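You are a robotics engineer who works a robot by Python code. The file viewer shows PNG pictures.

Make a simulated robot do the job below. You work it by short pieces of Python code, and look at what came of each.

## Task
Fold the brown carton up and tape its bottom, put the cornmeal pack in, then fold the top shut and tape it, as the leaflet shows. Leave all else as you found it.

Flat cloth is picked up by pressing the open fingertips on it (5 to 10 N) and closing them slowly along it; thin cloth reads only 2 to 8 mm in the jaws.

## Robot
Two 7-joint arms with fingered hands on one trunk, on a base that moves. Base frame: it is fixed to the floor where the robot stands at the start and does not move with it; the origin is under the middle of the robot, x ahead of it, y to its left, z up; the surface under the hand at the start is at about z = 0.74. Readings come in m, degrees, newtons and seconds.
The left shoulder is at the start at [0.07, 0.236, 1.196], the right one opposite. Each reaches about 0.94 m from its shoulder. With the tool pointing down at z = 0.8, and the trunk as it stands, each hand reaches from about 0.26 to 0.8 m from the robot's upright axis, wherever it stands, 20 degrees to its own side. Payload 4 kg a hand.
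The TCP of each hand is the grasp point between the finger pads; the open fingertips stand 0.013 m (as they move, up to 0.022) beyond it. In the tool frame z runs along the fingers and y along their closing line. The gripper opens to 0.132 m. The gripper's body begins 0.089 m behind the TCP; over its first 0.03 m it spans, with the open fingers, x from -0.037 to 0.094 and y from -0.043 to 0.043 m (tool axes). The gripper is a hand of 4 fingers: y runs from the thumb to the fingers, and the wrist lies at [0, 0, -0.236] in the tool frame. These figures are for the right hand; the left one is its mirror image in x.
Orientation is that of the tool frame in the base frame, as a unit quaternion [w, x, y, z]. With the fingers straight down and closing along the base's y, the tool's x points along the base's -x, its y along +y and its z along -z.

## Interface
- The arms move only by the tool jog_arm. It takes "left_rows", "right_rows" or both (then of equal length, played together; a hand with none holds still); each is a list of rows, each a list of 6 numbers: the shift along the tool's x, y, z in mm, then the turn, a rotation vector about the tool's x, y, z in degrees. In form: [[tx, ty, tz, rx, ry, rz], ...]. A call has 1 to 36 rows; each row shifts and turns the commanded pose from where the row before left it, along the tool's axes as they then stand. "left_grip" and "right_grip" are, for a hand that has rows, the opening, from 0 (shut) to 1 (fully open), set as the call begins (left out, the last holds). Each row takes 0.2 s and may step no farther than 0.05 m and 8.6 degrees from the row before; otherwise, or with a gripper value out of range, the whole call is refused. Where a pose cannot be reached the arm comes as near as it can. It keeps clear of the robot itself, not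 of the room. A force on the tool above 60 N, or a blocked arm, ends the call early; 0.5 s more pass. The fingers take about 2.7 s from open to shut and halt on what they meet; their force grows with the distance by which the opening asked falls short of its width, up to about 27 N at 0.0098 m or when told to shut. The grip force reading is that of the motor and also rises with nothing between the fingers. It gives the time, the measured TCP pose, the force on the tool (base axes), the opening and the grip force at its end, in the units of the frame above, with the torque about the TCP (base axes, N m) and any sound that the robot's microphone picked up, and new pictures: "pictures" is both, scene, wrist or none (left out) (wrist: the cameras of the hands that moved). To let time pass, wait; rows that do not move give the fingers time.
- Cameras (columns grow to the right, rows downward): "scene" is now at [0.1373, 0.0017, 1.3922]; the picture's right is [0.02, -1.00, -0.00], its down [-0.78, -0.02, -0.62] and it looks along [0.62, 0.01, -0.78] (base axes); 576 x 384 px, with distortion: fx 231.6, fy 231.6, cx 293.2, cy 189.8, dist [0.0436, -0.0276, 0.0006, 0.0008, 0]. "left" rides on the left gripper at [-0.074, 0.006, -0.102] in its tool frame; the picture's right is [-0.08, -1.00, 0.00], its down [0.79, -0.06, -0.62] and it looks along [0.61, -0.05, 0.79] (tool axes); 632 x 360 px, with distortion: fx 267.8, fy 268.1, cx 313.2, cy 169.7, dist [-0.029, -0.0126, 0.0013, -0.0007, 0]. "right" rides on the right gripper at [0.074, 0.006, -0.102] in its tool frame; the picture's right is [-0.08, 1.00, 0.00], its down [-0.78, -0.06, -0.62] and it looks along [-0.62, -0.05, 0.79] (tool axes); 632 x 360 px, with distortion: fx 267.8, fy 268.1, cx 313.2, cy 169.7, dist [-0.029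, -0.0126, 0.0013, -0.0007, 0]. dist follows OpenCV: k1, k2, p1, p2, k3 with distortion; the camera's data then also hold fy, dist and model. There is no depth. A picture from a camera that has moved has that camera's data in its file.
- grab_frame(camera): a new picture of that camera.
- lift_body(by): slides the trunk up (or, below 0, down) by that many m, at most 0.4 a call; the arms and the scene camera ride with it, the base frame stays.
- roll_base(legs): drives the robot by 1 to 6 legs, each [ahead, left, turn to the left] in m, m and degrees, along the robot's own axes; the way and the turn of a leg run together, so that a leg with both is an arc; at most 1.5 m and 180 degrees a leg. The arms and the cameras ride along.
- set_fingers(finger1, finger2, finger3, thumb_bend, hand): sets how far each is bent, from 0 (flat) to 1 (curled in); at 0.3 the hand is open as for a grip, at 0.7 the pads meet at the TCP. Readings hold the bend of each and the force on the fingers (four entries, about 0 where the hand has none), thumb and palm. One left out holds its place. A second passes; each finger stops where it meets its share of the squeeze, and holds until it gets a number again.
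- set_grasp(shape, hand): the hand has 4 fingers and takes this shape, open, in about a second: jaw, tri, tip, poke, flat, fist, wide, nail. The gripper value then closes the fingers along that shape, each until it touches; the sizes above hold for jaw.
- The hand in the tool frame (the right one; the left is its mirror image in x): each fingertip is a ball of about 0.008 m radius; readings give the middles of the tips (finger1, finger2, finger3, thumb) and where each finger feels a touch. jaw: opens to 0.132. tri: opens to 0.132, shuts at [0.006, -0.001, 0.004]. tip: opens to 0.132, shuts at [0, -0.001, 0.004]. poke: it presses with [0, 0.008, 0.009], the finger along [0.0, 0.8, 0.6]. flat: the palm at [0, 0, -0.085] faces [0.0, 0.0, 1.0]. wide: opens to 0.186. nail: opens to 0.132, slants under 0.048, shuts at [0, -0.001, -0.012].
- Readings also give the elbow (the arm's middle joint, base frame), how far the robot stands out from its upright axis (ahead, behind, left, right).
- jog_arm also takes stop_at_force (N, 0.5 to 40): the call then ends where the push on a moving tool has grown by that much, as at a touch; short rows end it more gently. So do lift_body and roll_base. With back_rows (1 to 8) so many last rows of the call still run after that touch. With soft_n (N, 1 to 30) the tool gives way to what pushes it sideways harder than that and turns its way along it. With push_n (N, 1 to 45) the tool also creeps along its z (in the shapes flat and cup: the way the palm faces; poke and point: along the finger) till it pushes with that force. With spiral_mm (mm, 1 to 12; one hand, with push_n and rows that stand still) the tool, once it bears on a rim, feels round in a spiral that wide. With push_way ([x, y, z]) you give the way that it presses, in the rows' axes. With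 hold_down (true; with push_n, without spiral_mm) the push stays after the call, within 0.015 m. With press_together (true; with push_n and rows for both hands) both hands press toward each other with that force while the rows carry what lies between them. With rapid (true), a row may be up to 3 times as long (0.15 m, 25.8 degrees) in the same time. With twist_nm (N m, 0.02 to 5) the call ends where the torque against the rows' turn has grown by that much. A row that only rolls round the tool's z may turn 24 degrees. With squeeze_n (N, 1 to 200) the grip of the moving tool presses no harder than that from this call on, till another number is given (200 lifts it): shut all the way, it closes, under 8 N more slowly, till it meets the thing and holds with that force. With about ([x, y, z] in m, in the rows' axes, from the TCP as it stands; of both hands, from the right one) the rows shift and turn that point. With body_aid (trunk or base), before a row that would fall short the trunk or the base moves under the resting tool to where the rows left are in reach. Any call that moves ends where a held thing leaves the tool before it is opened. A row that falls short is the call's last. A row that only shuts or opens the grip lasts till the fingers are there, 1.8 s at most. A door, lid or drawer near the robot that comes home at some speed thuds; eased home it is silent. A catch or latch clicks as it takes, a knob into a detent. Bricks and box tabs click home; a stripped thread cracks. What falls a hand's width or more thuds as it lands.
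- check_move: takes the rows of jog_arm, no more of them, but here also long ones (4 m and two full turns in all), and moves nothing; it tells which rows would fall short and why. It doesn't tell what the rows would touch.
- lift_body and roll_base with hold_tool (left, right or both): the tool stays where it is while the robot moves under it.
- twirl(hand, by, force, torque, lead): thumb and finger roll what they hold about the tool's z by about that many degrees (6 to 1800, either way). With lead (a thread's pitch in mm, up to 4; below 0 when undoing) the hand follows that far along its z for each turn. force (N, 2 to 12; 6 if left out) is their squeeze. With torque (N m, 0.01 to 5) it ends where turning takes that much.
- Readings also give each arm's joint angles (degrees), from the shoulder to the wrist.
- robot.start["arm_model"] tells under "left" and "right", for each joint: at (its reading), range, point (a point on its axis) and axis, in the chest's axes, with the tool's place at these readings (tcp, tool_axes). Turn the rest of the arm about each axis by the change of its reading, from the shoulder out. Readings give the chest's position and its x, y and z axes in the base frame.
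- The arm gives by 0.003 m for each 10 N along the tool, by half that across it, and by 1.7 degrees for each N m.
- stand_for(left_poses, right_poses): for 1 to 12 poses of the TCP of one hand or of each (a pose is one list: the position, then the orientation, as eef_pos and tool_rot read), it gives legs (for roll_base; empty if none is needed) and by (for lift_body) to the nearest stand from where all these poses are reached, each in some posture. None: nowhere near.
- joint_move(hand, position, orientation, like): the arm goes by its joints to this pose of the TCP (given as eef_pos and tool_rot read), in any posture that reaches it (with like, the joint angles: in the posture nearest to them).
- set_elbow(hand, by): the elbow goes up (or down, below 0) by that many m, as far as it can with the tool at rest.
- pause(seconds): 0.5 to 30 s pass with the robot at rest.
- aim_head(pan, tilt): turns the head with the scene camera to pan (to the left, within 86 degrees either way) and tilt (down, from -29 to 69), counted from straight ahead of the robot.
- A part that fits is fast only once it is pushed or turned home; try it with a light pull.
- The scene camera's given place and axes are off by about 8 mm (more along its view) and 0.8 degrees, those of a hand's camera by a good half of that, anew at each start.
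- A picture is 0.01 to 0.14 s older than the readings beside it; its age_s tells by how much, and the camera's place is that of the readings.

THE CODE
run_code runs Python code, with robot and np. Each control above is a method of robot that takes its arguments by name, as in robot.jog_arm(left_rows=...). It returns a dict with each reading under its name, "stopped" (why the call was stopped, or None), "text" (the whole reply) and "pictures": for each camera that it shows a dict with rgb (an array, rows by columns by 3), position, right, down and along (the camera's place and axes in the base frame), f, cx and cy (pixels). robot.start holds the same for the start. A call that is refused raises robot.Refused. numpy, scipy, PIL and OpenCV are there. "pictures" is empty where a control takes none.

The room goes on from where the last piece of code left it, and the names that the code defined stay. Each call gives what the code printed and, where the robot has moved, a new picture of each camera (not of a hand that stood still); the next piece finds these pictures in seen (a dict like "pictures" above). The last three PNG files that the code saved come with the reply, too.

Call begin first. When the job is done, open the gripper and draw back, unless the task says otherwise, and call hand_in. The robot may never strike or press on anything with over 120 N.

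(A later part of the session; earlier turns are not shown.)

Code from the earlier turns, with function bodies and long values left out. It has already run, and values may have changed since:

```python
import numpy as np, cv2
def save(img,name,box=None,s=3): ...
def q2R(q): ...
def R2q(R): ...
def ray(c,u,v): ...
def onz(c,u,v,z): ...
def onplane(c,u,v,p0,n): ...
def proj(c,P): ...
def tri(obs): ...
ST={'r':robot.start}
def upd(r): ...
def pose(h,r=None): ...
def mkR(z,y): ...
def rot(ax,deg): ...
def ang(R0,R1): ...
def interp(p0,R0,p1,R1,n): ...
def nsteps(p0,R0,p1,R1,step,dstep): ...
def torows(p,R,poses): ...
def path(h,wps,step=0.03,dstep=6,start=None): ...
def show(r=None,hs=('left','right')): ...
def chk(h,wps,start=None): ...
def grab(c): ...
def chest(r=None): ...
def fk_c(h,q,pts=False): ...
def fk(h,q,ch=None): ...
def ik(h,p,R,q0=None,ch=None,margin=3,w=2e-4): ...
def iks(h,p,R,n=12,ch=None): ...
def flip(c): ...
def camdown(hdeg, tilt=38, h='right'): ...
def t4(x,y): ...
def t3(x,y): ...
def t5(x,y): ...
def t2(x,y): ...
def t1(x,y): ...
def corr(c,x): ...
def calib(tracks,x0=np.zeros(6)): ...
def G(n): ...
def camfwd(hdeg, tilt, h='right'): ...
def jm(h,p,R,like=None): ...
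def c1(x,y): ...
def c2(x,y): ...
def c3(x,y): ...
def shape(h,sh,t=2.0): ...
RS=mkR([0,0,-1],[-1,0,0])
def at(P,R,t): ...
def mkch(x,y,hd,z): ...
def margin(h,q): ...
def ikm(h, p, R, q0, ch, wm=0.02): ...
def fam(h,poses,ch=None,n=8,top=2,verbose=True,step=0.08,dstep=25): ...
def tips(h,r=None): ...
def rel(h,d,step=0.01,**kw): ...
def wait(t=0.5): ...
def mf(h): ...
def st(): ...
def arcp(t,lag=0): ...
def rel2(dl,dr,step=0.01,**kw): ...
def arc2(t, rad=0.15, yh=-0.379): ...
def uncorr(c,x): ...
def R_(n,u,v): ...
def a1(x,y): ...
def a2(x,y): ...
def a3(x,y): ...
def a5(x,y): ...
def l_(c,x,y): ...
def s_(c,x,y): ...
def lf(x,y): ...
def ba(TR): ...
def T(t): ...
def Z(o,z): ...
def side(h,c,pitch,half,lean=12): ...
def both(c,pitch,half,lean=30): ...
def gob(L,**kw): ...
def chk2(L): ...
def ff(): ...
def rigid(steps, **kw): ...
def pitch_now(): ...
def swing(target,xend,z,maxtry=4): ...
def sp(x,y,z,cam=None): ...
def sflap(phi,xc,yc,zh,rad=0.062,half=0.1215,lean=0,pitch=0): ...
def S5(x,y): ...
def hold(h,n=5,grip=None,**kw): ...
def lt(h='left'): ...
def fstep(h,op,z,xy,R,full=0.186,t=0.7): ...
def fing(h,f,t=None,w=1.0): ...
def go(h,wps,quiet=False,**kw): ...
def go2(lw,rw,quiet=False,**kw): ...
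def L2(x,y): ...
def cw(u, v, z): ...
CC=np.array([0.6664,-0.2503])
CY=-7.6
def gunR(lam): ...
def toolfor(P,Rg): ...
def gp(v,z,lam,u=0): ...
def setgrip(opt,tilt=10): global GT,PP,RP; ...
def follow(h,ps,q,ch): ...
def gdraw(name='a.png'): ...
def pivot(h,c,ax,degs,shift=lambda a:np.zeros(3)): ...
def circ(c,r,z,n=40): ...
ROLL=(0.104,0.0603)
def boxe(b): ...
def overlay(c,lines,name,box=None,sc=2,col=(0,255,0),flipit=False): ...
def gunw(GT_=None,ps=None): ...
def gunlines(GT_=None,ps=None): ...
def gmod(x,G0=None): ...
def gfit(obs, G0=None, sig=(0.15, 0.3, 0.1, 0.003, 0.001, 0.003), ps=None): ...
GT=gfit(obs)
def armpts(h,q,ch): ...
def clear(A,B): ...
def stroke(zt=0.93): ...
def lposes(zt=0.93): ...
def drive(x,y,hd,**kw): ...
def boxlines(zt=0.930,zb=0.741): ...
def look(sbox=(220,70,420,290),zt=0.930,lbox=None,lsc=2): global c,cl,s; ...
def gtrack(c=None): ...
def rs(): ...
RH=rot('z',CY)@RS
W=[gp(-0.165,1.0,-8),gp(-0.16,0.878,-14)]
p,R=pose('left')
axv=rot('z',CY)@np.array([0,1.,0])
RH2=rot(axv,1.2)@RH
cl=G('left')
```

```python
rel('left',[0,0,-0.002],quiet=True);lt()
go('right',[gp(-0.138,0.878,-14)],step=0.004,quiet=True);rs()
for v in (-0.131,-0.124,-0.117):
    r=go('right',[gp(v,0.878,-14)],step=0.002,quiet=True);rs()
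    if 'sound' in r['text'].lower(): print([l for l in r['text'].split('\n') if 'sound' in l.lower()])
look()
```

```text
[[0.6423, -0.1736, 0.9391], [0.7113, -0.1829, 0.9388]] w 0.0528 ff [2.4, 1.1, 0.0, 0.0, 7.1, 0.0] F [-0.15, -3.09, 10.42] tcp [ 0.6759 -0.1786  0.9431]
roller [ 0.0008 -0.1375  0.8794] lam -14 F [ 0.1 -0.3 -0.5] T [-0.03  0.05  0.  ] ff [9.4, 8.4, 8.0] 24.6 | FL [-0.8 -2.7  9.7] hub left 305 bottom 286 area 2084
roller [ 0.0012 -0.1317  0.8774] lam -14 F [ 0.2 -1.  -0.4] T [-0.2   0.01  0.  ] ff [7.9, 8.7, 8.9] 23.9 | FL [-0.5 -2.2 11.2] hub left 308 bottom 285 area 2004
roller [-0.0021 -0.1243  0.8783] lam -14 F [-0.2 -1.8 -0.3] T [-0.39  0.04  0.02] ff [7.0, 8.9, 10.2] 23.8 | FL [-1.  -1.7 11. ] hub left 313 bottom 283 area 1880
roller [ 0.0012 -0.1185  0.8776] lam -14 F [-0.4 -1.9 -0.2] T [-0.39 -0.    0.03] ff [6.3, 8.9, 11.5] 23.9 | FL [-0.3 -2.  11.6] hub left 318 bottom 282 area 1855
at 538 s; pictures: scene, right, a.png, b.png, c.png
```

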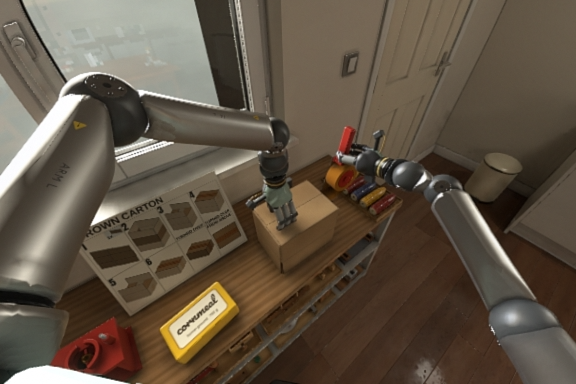

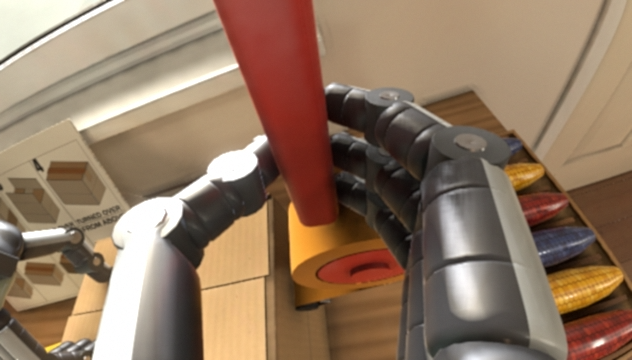

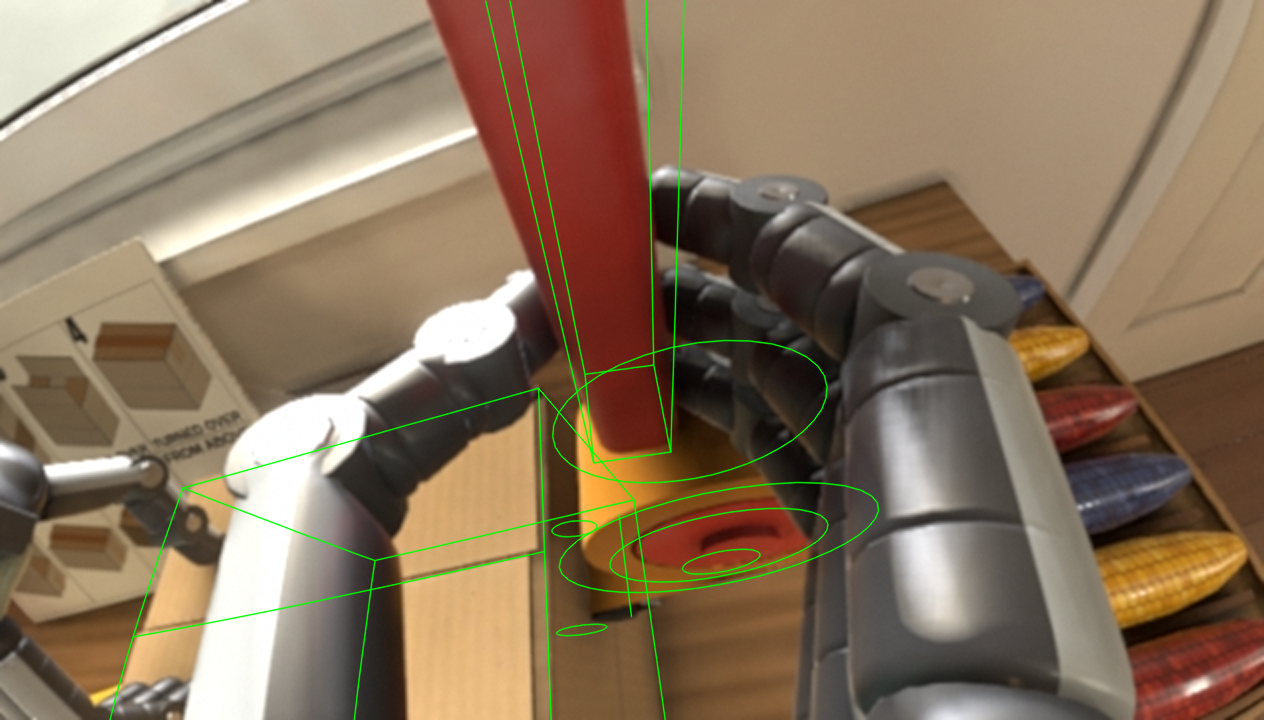

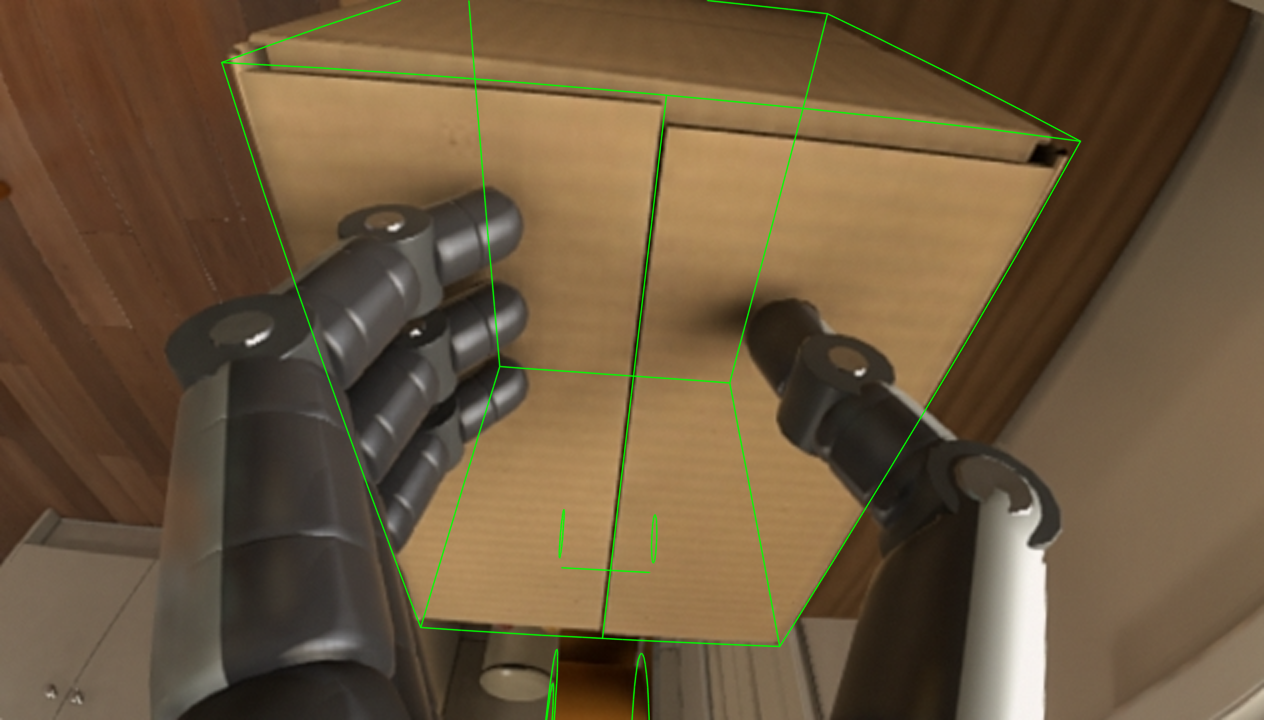

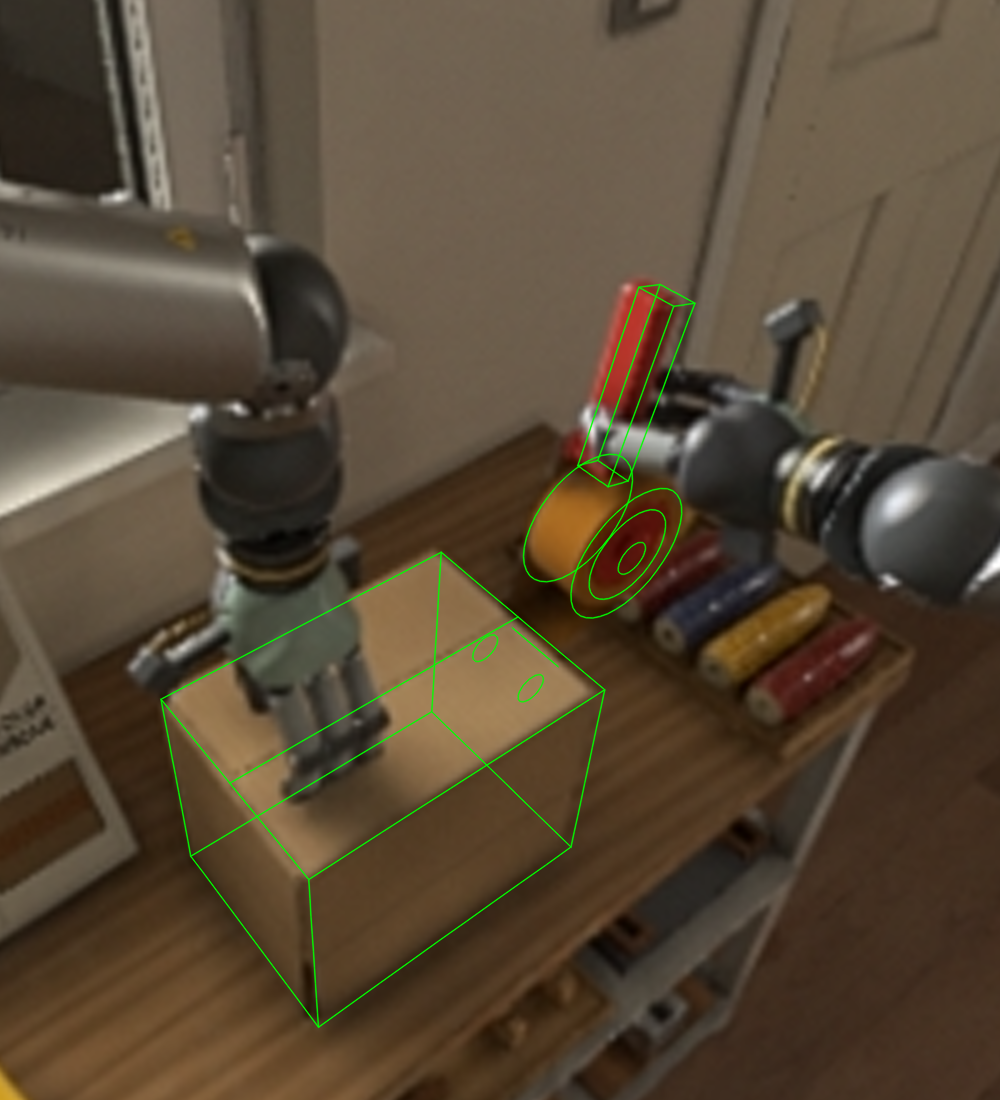

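```python
def snd(r):
    for k in r:
        if any(w in k for w in('sound','heard','micro')): print('   SOUND',k,r[k])
for z in (0.884,0.891,0.898):
    r=go('right',[gp(-0.117,z,-14)],step=0.002,quiet=True);snd(r);rs()
c=G('right');save(c['rgb'],'a.png',(220,170,420,360),5)
```

```text
roller [-0.0021 -0.1154  0.8825] lam -14 F [ 0.  -2.3 -0.6] T [-0.41  0.03  0.02] ff [6.3, 9.1, 11.6] 24.0 | FL [ 0.2 -1.8 11.3] hub left 320 bottom 282 area 1831
roller [ 0.0006 -0.1173  0.8916] lam -14 F [ 0.  -2.   0.1] T [-0.35  0.02  0.01] ff [6.4, 8.6, 11.5] 23.9 | FL [-0.7 -1.6 11.3] hub left 319 bottom 283 area 1794
roller [-0.0014 -0.1163  0.8985] lam -14 F [-0.  -2.  -0.4] T [-0.32  0.05  0.03] ff [6.4, 8.6, 11.2] 23.7 | FL [-0.6 -2.  11.5] hub left 319 bottom 283 area 1787
at 544 s; pictures: scene, right, a.png
```

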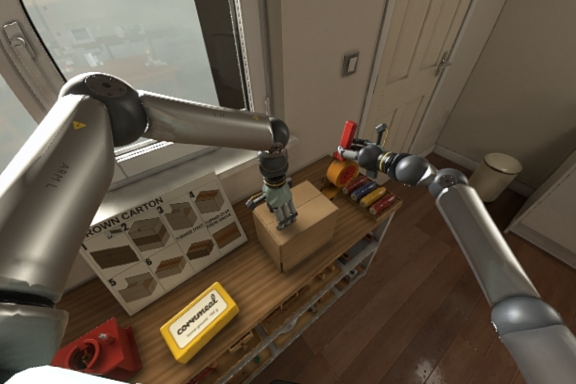

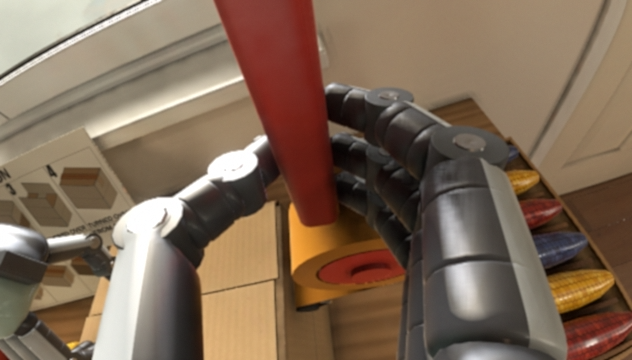

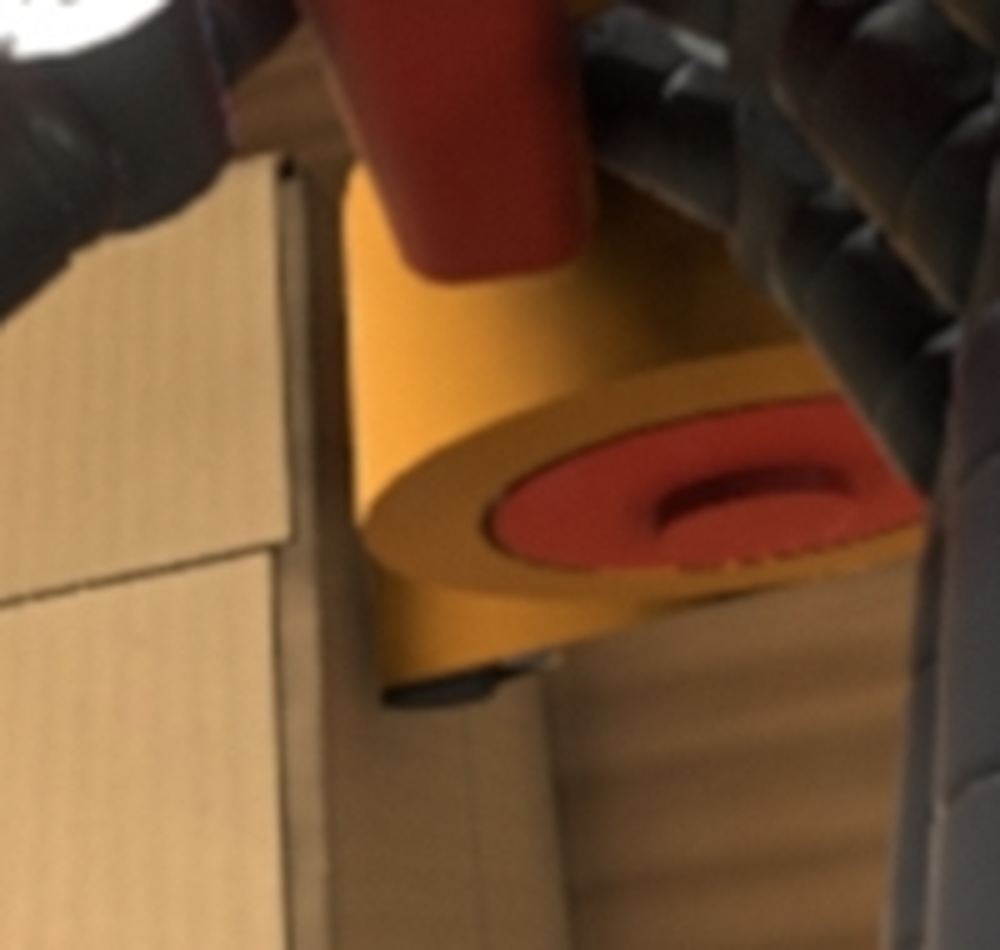

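```python
for v in (-0.135,-0.15,-0.165):
    r=go('right',[gp(v,0.898,-14)],step=0.003,quiet=True);snd(r);rs()
c=G('right');save(c['rgb'],'a.png',(220,170,420,360),5)
```

```text
roller [ 0.0032 -0.1322  0.8989] lam -14 F [-0.  -0.3 -0.6] T [ 0.02  0.01 -0.02] ff [7.7, 7.7, 10.3] 24.8 | FL [-0.1 -1.7 10.7] hub left 308 bottom 288 area 2198
roller [-0.0016 -0.1537  0.8965] lam -14 F [0.4 0.3 0. ] T [-0.    0.01 -0.01] ff [7.9, 7.7, 10.3] 25.0 | FL [-0.1 -1.6 11.3] hub left 308 bottom 289 area 2219
roller [-0.0014 -0.1639  0.8991] lam -14 F [-0.4  0.3 -0.2] T [ 0.03  0.   -0.02] ff [7.9, 7.8, 10.3] 24.9 | FL [ 0.2 -2.  11. ] hub left 308 bottom 288 area 2168
at 550 s; pictures: scene, right, a.png
```

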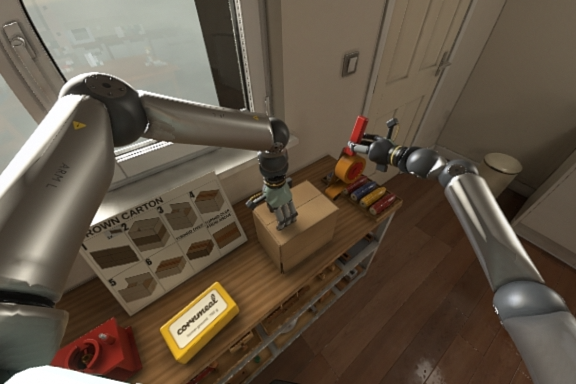

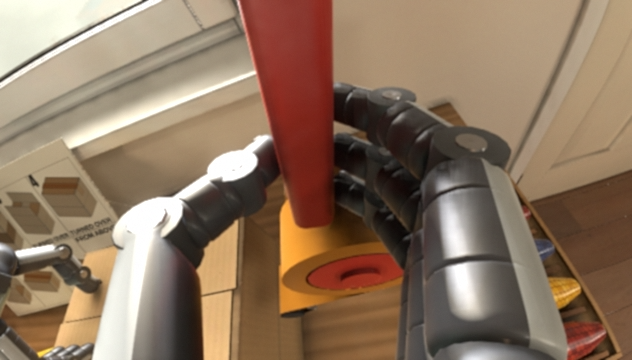

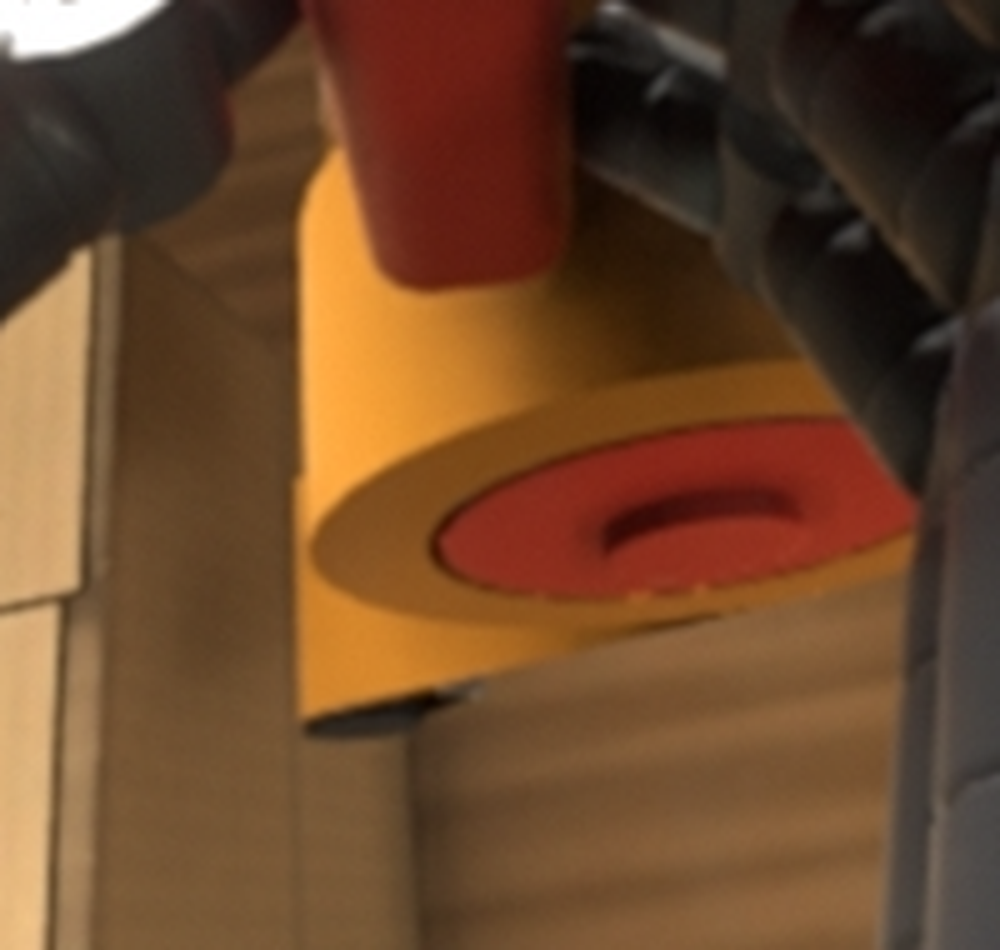

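```python
r=upd(robot.set_elbow(hand='right',by=-0.04));print(r['right_joint angles'])
W=[gp(-0.16,0.878,-25),gp(-0.155,0.878,-45)]
chk('right',W+[gp(-0.11,0.878,-45)])
go('right',W,step=0.01,dstep=3,quiet=True);rs();print(ST['r']['right_joint angles'])
look()
```

```text
[41.5, 9.1, 1.7, 69.7, -55.1, -24.8, 124.5]
every row is in reach
right fingertips at the last pose, as now bent (base frame): [[0.634, -0.555, 1.005], [0.63, -0.539, 0.988], [0.627, -0.523, 0.972], [0.635, -0.515, 1.012]]
roller [ 0.0033 -0.1578  0.8762] lam -45 F [ 0.   0.4 -0.7] T [-0.19  0.05  0.  ] ff [7.5, 7.4, 11.0] 23.0 | FL [-0.3 -2.  11.2] hub left 315 bottom 283 area 1827
[66.9, 4.2, 80.2, 9.2, -15.9, -59.6, 46.6]
at 555 s; pictures: scene, right, a.png, b.png, c.png
```

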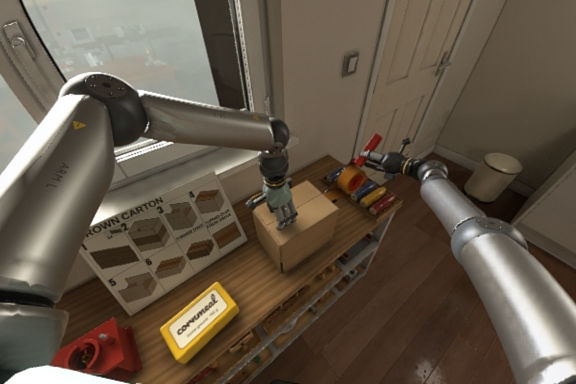

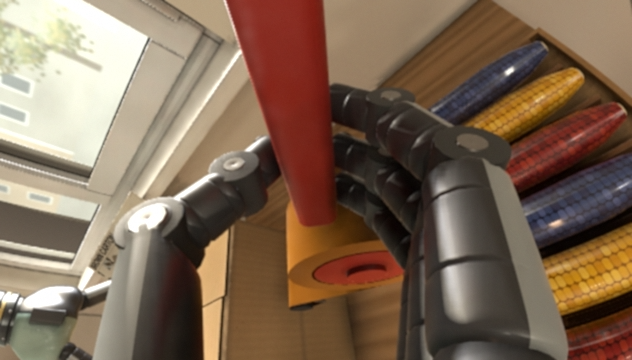

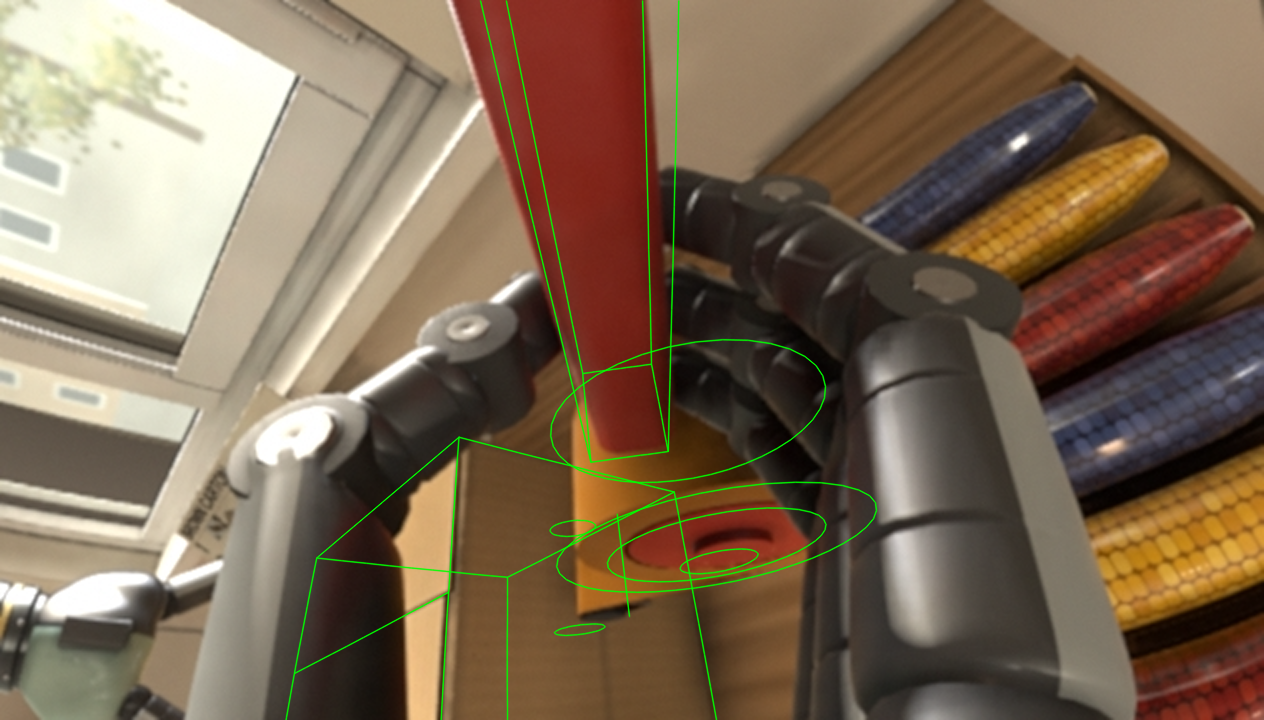

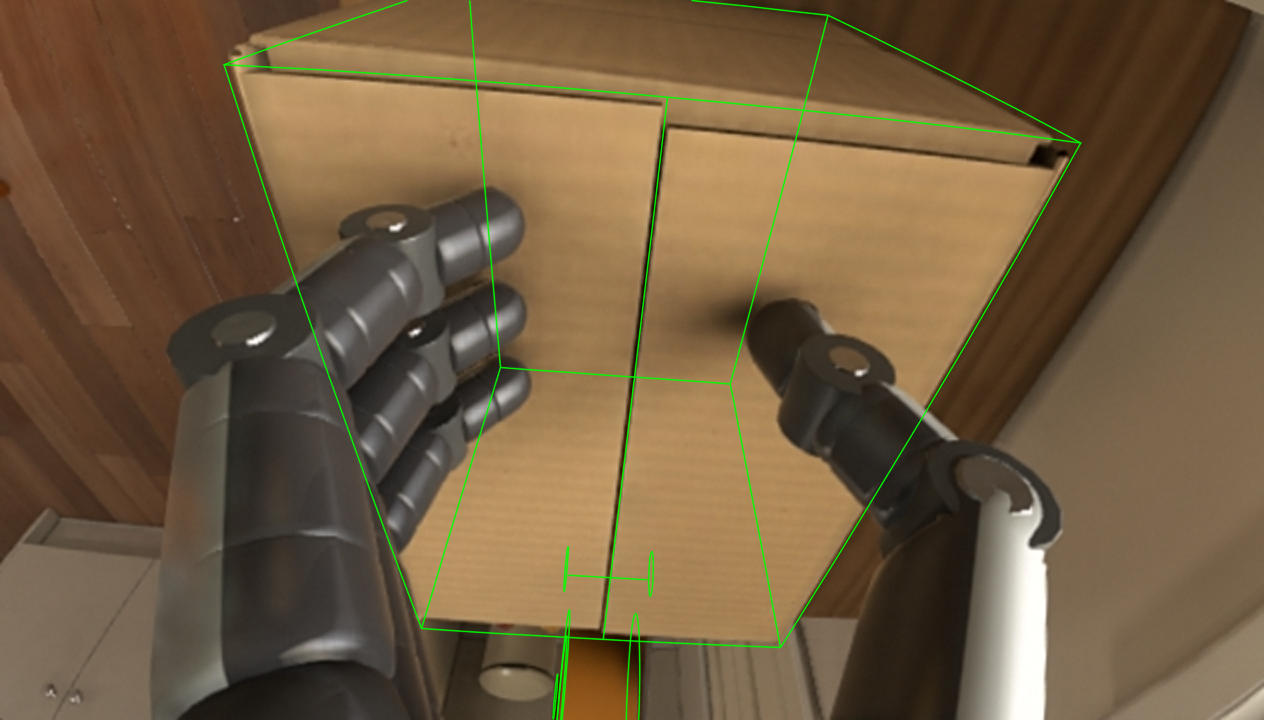

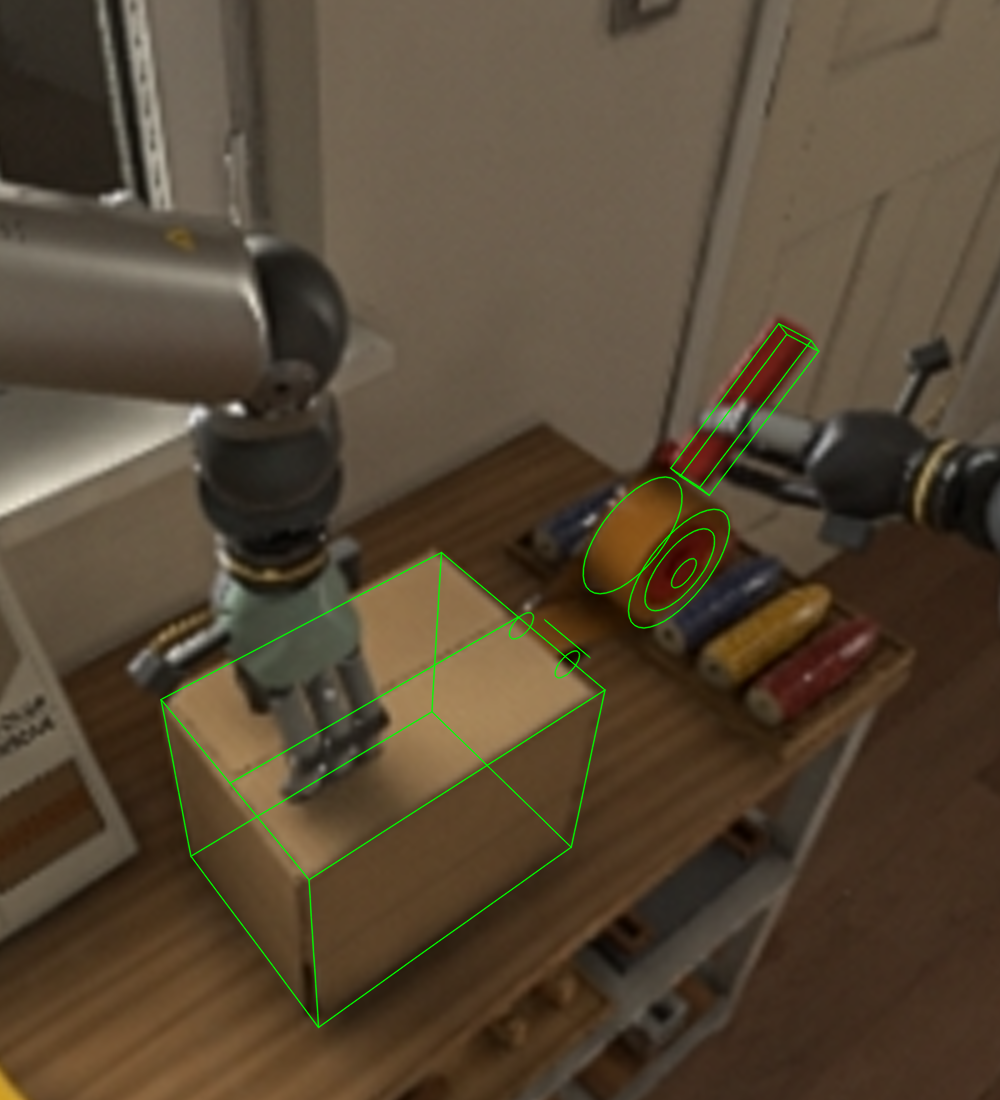

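```python
go('right',[gp(-0.135,0.892,-45)],step=0.004,quiet=True);rs()
for v in (-0.126,-0.119,-0.112):
    r=go('right',[gp(v,0.894,-45)],step=0.002,quiet=True);snd(r);rs()
print(ST['r']['right_joint angles'])
c=G('right');save(c['rgb'],'a.png',(220,170,420,360),5)
```

```text
roller [-0.0035 -0.1328  0.8936] lam -45 F [0.1 0.  0.2] T [-0.19  0.03  0.02] ff [7.4, 7.2, 11.2] 22.9 | FL [-0.5 -1.6 10.5] hub left 315 bottom 283 area 1839
roller [ 0.0009 -0.1246  0.8943] lam -45 F [-0.4 -0.6 -0.6] T [-0.28  0.02  0.02] ff [6.8, 8.1, 11.5] 23.0 | FL [-0.1 -1.7 10.9] hub left 316 bottom 284 area 1817
roller [ 0.0003 -0.1201  0.8945] lam -45 F [-0.2 -2.2  0.1] T [-0.44  0.04 -0.01] ff [6.4, 8.4, 13.1] 23.8 | FL [-0.8 -1.1 10.9] hub left 322 bottom 283 area 1753
roller [-0.0018 -0.1146  0.8935] lam -44 F [ 0.1 -3.4  0.3] T [-0.62  0.01  0.03] ff [5.2, 9.1, 14.4] 23.9 | FL [-0.6 -0.7 11.8] hub left 328 bottom 280 area 1612
[58.7, -10.0, 70.5, 39.3, -48.3, -66.6, 82.2]
at 564 s; pictures: scene, right, a.png
```

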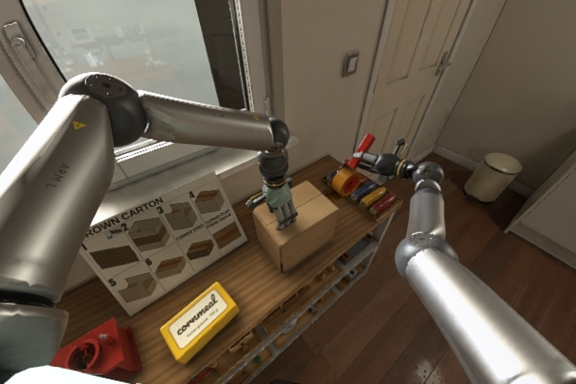

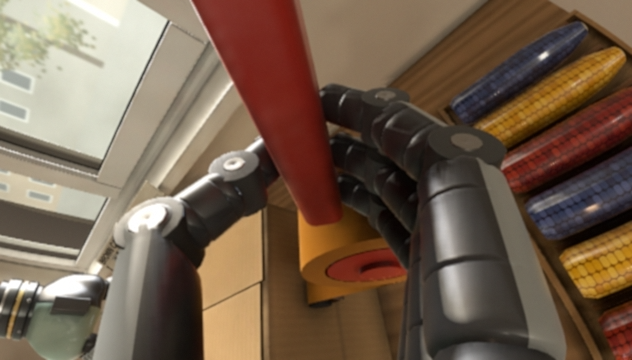

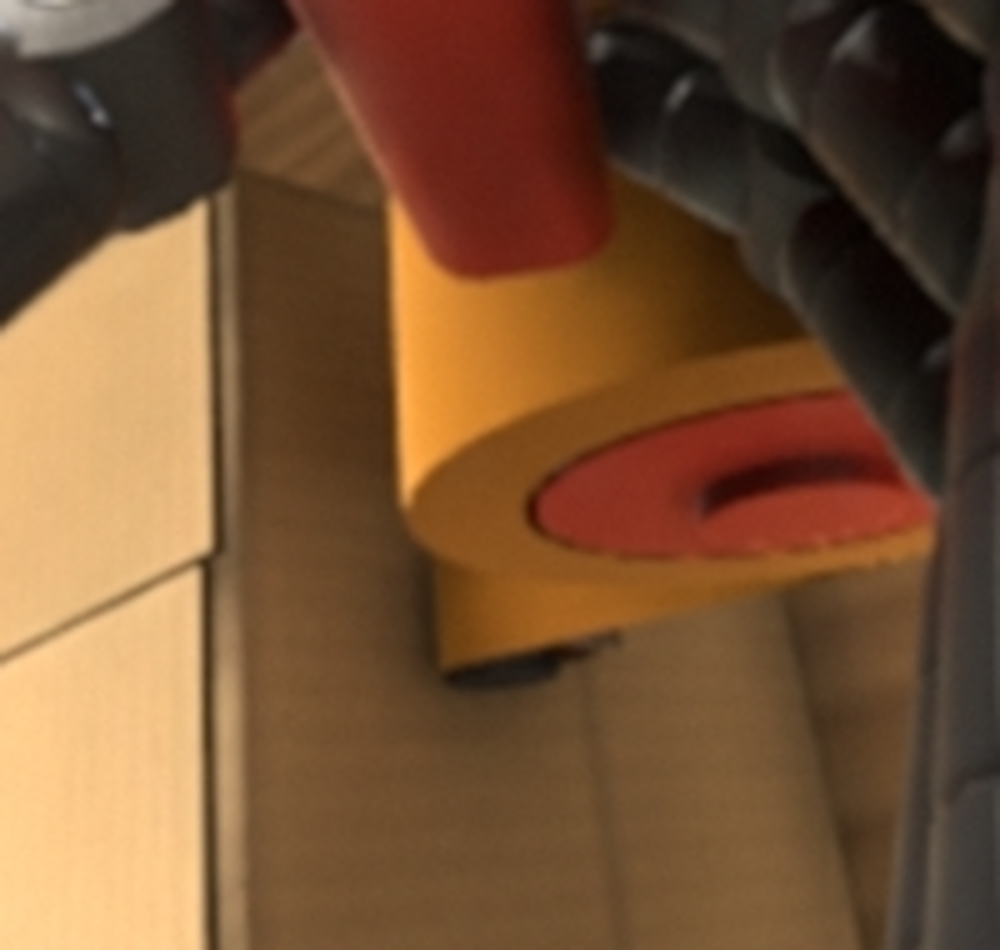

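```python
for z in (0.899,0.904,0.909):
    r=go('right',[gp(-0.113,z,-45)],step=0.002,quiet=True);snd(r);rs()
print(ST['r']['right_joint angles'])
c=G('right');save(c['rgb'],'a.png',(220,170,420,360),5)
```

```text
roller [-0.0004 -0.1128  0.8979] lam -45 F [ 0.2 -3.6 -0.3] T [-0.65  0.03  0.04] ff [5.0, 9.2, 15.7] 24.6 | FL [-0.4 -0.1 11.4] hub left 329 bottom 280 area 1591
roller [ 0.0001 -0.1127  0.9042] lam -45 F [-0.2 -3.1 -0.4] T [-0.64 -0.    0.03] ff [5.1, 8.9, 15.1] 24.5 | FL [-1.3 -0.7 11.7] hub left 329 bottom 280 area 1608
roller [-0.0011 -0.113   0.9095] lam -45 F [ 0.4 -2.3 -0.6] T [-0.57  0.01  0.07] ff [5.3, 8.9, 14.4] 24.1 | FL [-0.6 -1.1 11.3] hub left 329 bottom 281 area 1606
[59.6, -10.9, 71.0, 41.3, -49.0, -68.2, 84.4]
at 568 s; pictures: scene, right, a.png
```

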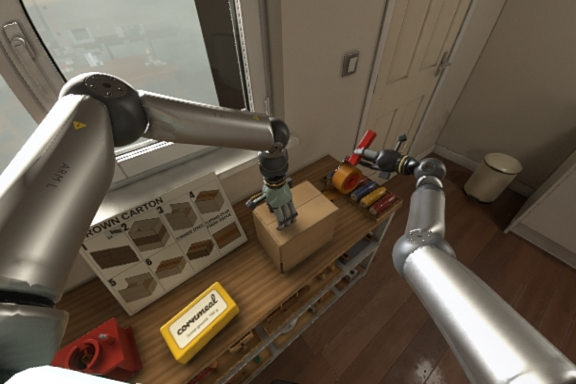

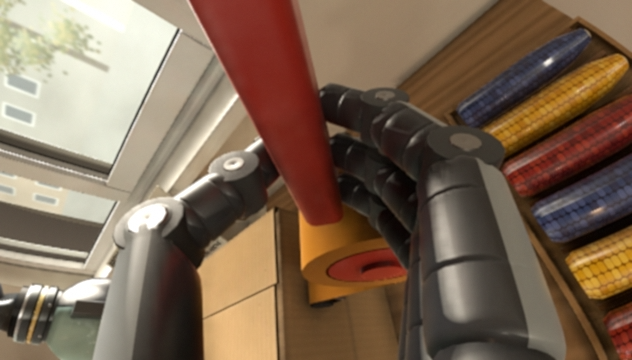

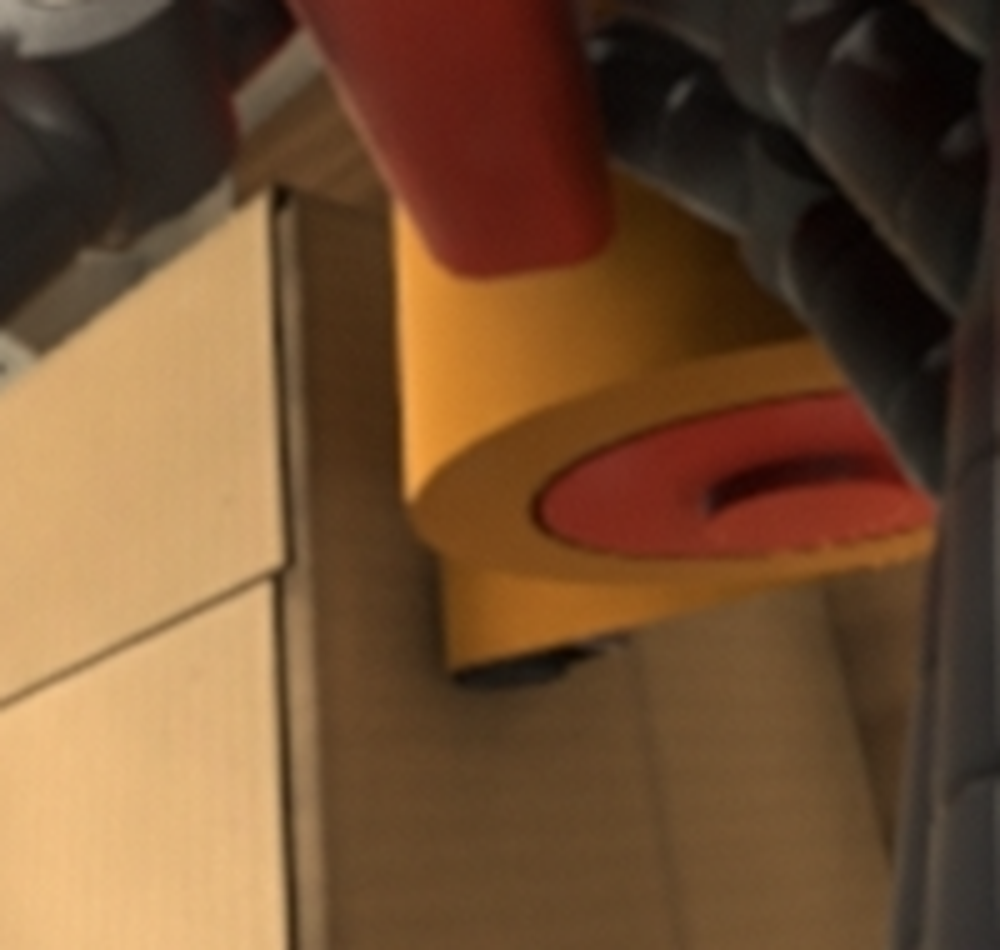

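```python
cP=c;psP=pose('right')
for v in (-0.125,-0.14,-0.155):
    r=go('right',[gp(v,0.909,-45)],step=0.003,quiet=True);snd(r);rs()
c=G('right');save(c['rgb'],'a.png',(220,170,420,360),5)
def Z5(x,y,cam): return (cam,220+(x+0.5)/5-0.5,170+(y+0.5)/5-0.5)
obs=[Z5(512,672,cP)+([0,0,-0.0265],),Z5(805,512,cP)+([*ROLL,-0.030],)]+[Z5(x,y,cP)+(circ(ROLL,0.036,-0.026,80),) for x,y in [(536,512),(640,443),(800,398),(650,556),(830,550)]]+[Z5(x,y,cP)+(circ(ROLL,0.054,-0.0255,80),) for x,y in [(407,505),(520,412),(750,345),(600,583)]]+[Z5(520,274,cP)+([0.164,0.034,-0.0145],)]
g=gfit(obs,G0=GT,ps=psP);P,Rg=gunw(g,psP);print(rot('z',-CY)@(P-np.r_[CC,0]),rot('z',-CY)@Rg)
overlay(cP,gunlines(g,psP)+boxlines(),'b.png')
```

```text
roller [ 0.0023 -0.1222  0.91  ] lam -46 F [ 0.2  0.2 -0.4] T [-0.18  0.07 -0.01] ff [5.5, 8.3, 11.7] 22.7 | FL [-0.1 -1.7 11. ] hub left 319 bottom 284 area 1887
roller [-0.0007 -0.1413  0.9084] lam -45 F [ 0.1 -0.2 -0.4] T [-0.15  0.02  0.02] ff [5.5, 8.1, 11.8] 22.7 | FL [-0.2 -1.3 11.3] hub left 319 bottom 284 area 1878
roller [ 0.0007 -0.1544  0.9102] lam -45 F [-0.2  0.2 -0.1] T [-0.17  0.01  0.01] ff [5.4, 8.4, 11.5] 22.8 | FL [-0.2 -0.5 11.5] hub left 319 bottom 284 area 1880
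deg [-4.8  2.1 -8.8] mm [ 0.  -0.1  2. ] res [ 0.2  0.1 -0.3  0.8  0.2  0.5  0.4  0.3  1.4  0.2  1.   0.6  0.3 -0.1 -1.5]
[ 0.0051 -0.1361  0.8816] [[-0.0165 -0.0439  0.9989]
 [-0.5768 -0.8156 -0.0454]
 [ 0.8167 -0.5769 -0.0119]]
at 575 s; pictures: scene, right, a.png, b.png
```

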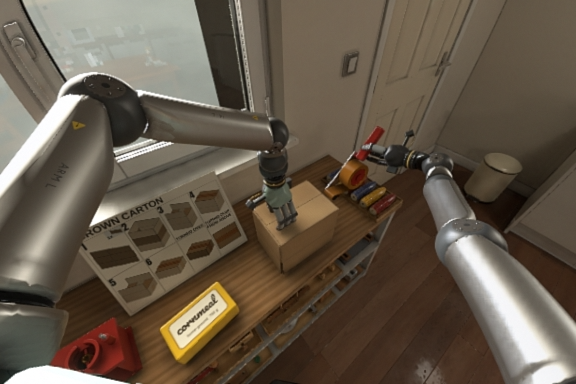

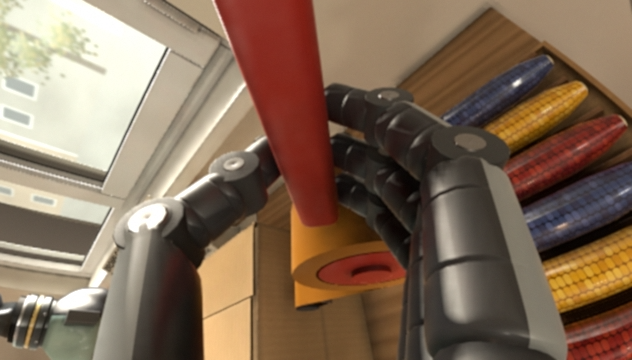

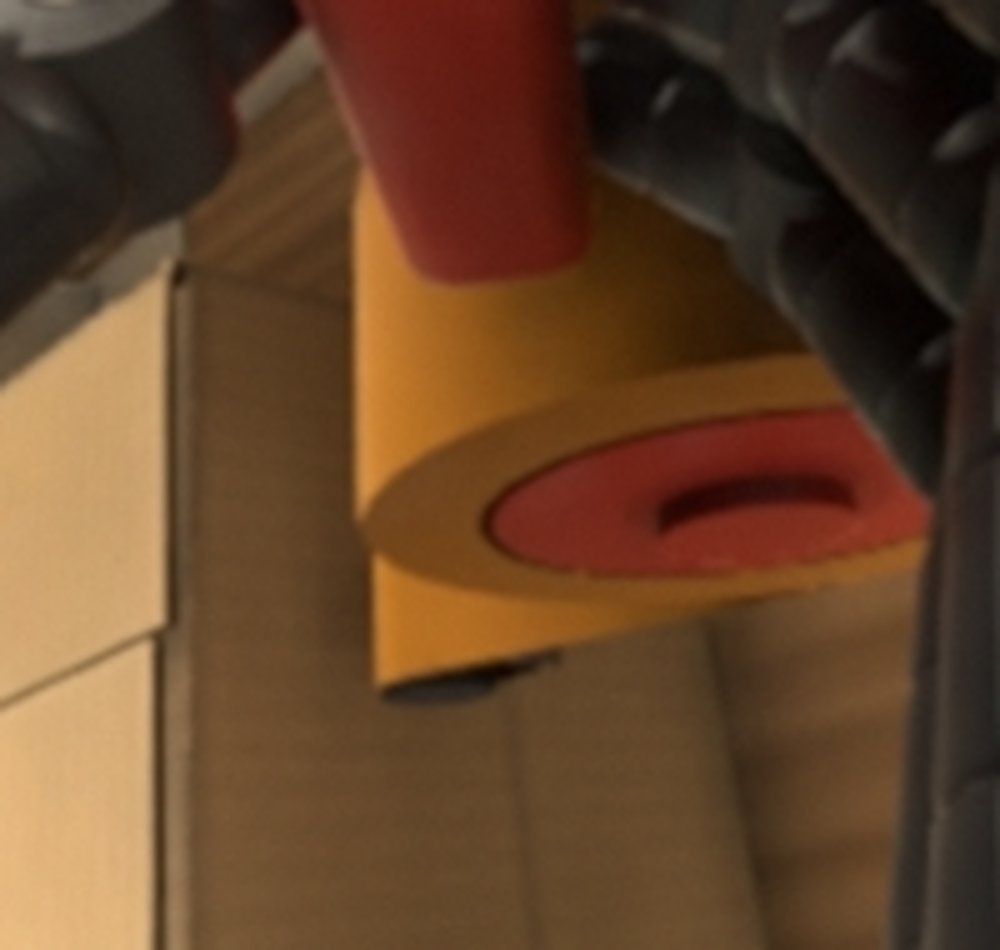

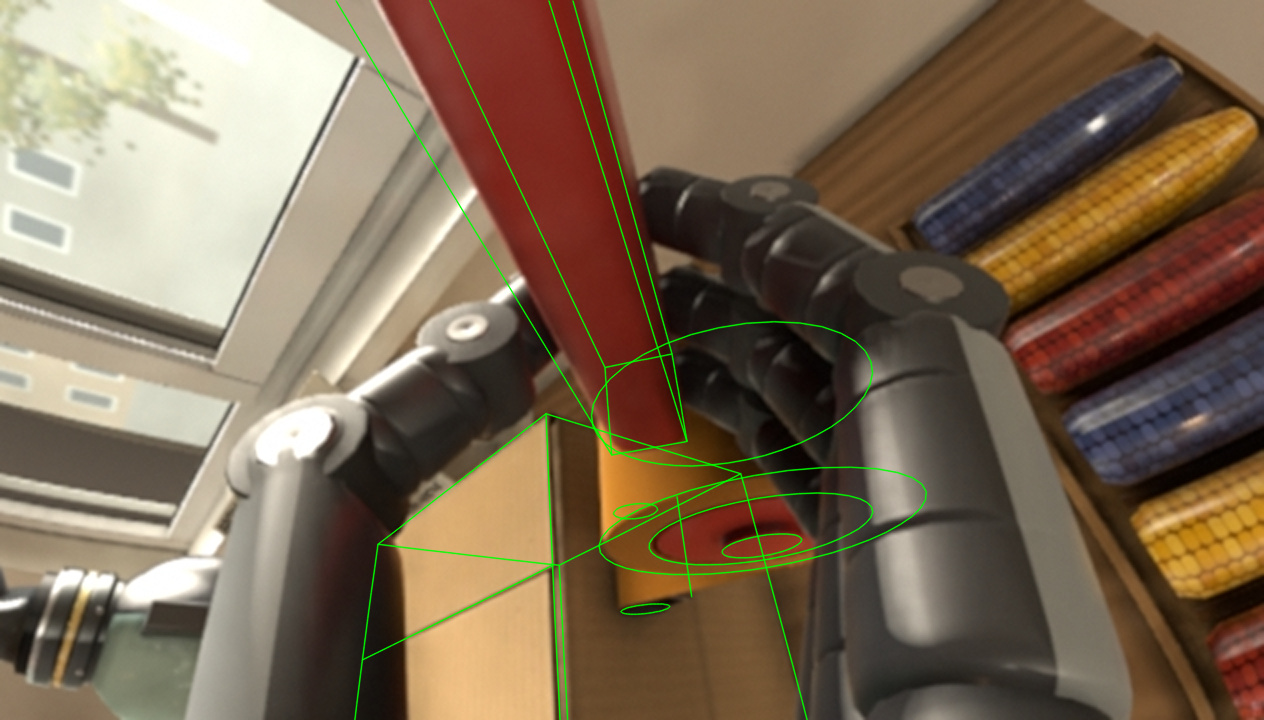

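```python
r=upd(robot.lift_body(by=-0.09,hold_tool='both'));print(r['stopped'],r['right_joint angles'],r['left_joint angles'],r['chest position']);rs()
W=[gp(-0.145,0.90,-55),gp(-0.14,0.895,-72)]
chk('right',W+[gp(-0.125,0.90,-72)])
```

```text
None [68.3, -6.9, 69.1, 38.0, -44.9, -72.0, 87.6] [113.8, 17.5, -122.4, 85.5, -66.2, 24.9, 21.8] [0.2275, 0.2162, 1.2198]
roller [ 0.0001 -0.1538  0.9106] lam -45 F [-0.3 -0.  -0.4] T [-0.14  0.04 -0.01] ff [5.4, 8.7, 11.8] 23.3 | FL [-0.5 -1.1  9.3] hub left 318 bottom 285 area 1919
right hand would fall short: row 2, 3 (row 2: the arm is stretched; short by 0.05 m and 13.0 degrees; the last pose is in reach with the trunk moved by -0.1 m; with body_aid the robot looks for a place from which the rows are in reach)
right fingertips at the last pose, as now bent (base frame): [[0.628, -0.607, 0.923], [0.625, -0.585, 0.915], [0.621, -0.564, 0.906], [0.629, -0.575, 0.945]]
at 578 s; pictures: scene
```

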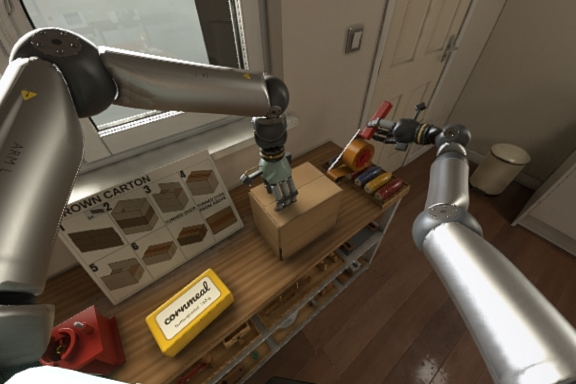

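```python
drive(0.213,0.12,-52.7,hold_tool='both');rs();print(ST['r']['right_joint angles'],ST['r']['left_joint angles'])
W=[gp(-0.148,0.905,-55),gp(-0.145,0.902,-72)]
chk('right',W+[gp(-0.125,0.90,-72)])
```

```text
[0.2172, 0.1563, -52.8] None
roller [ 0.0006 -0.1523  0.9088] lam -45 F [ 0.2  0.4 -0.3] T [-0.17 -0.   -0.03] ff [5.3, 8.7, 11.8] 23.3 | FL [-0.5 -0.6  8.4] hub left 318 bottom 285 area 1929
[65.4, -20.4, 74.7, 58.7, -56.9, -80.4, 96.2] [116.4, 27.6, -121.7, 99.4, -67.2, 20.2, 24.2]
every row is in reach
right fingertips at the last pose, as now bent (base frame): [[0.628, -0.607, 0.924], [0.625, -0.586, 0.916], [0.62, -0.565, 0.908], [0.628, -0.576, 0.947]]
at 580 s; pictures: scene
```

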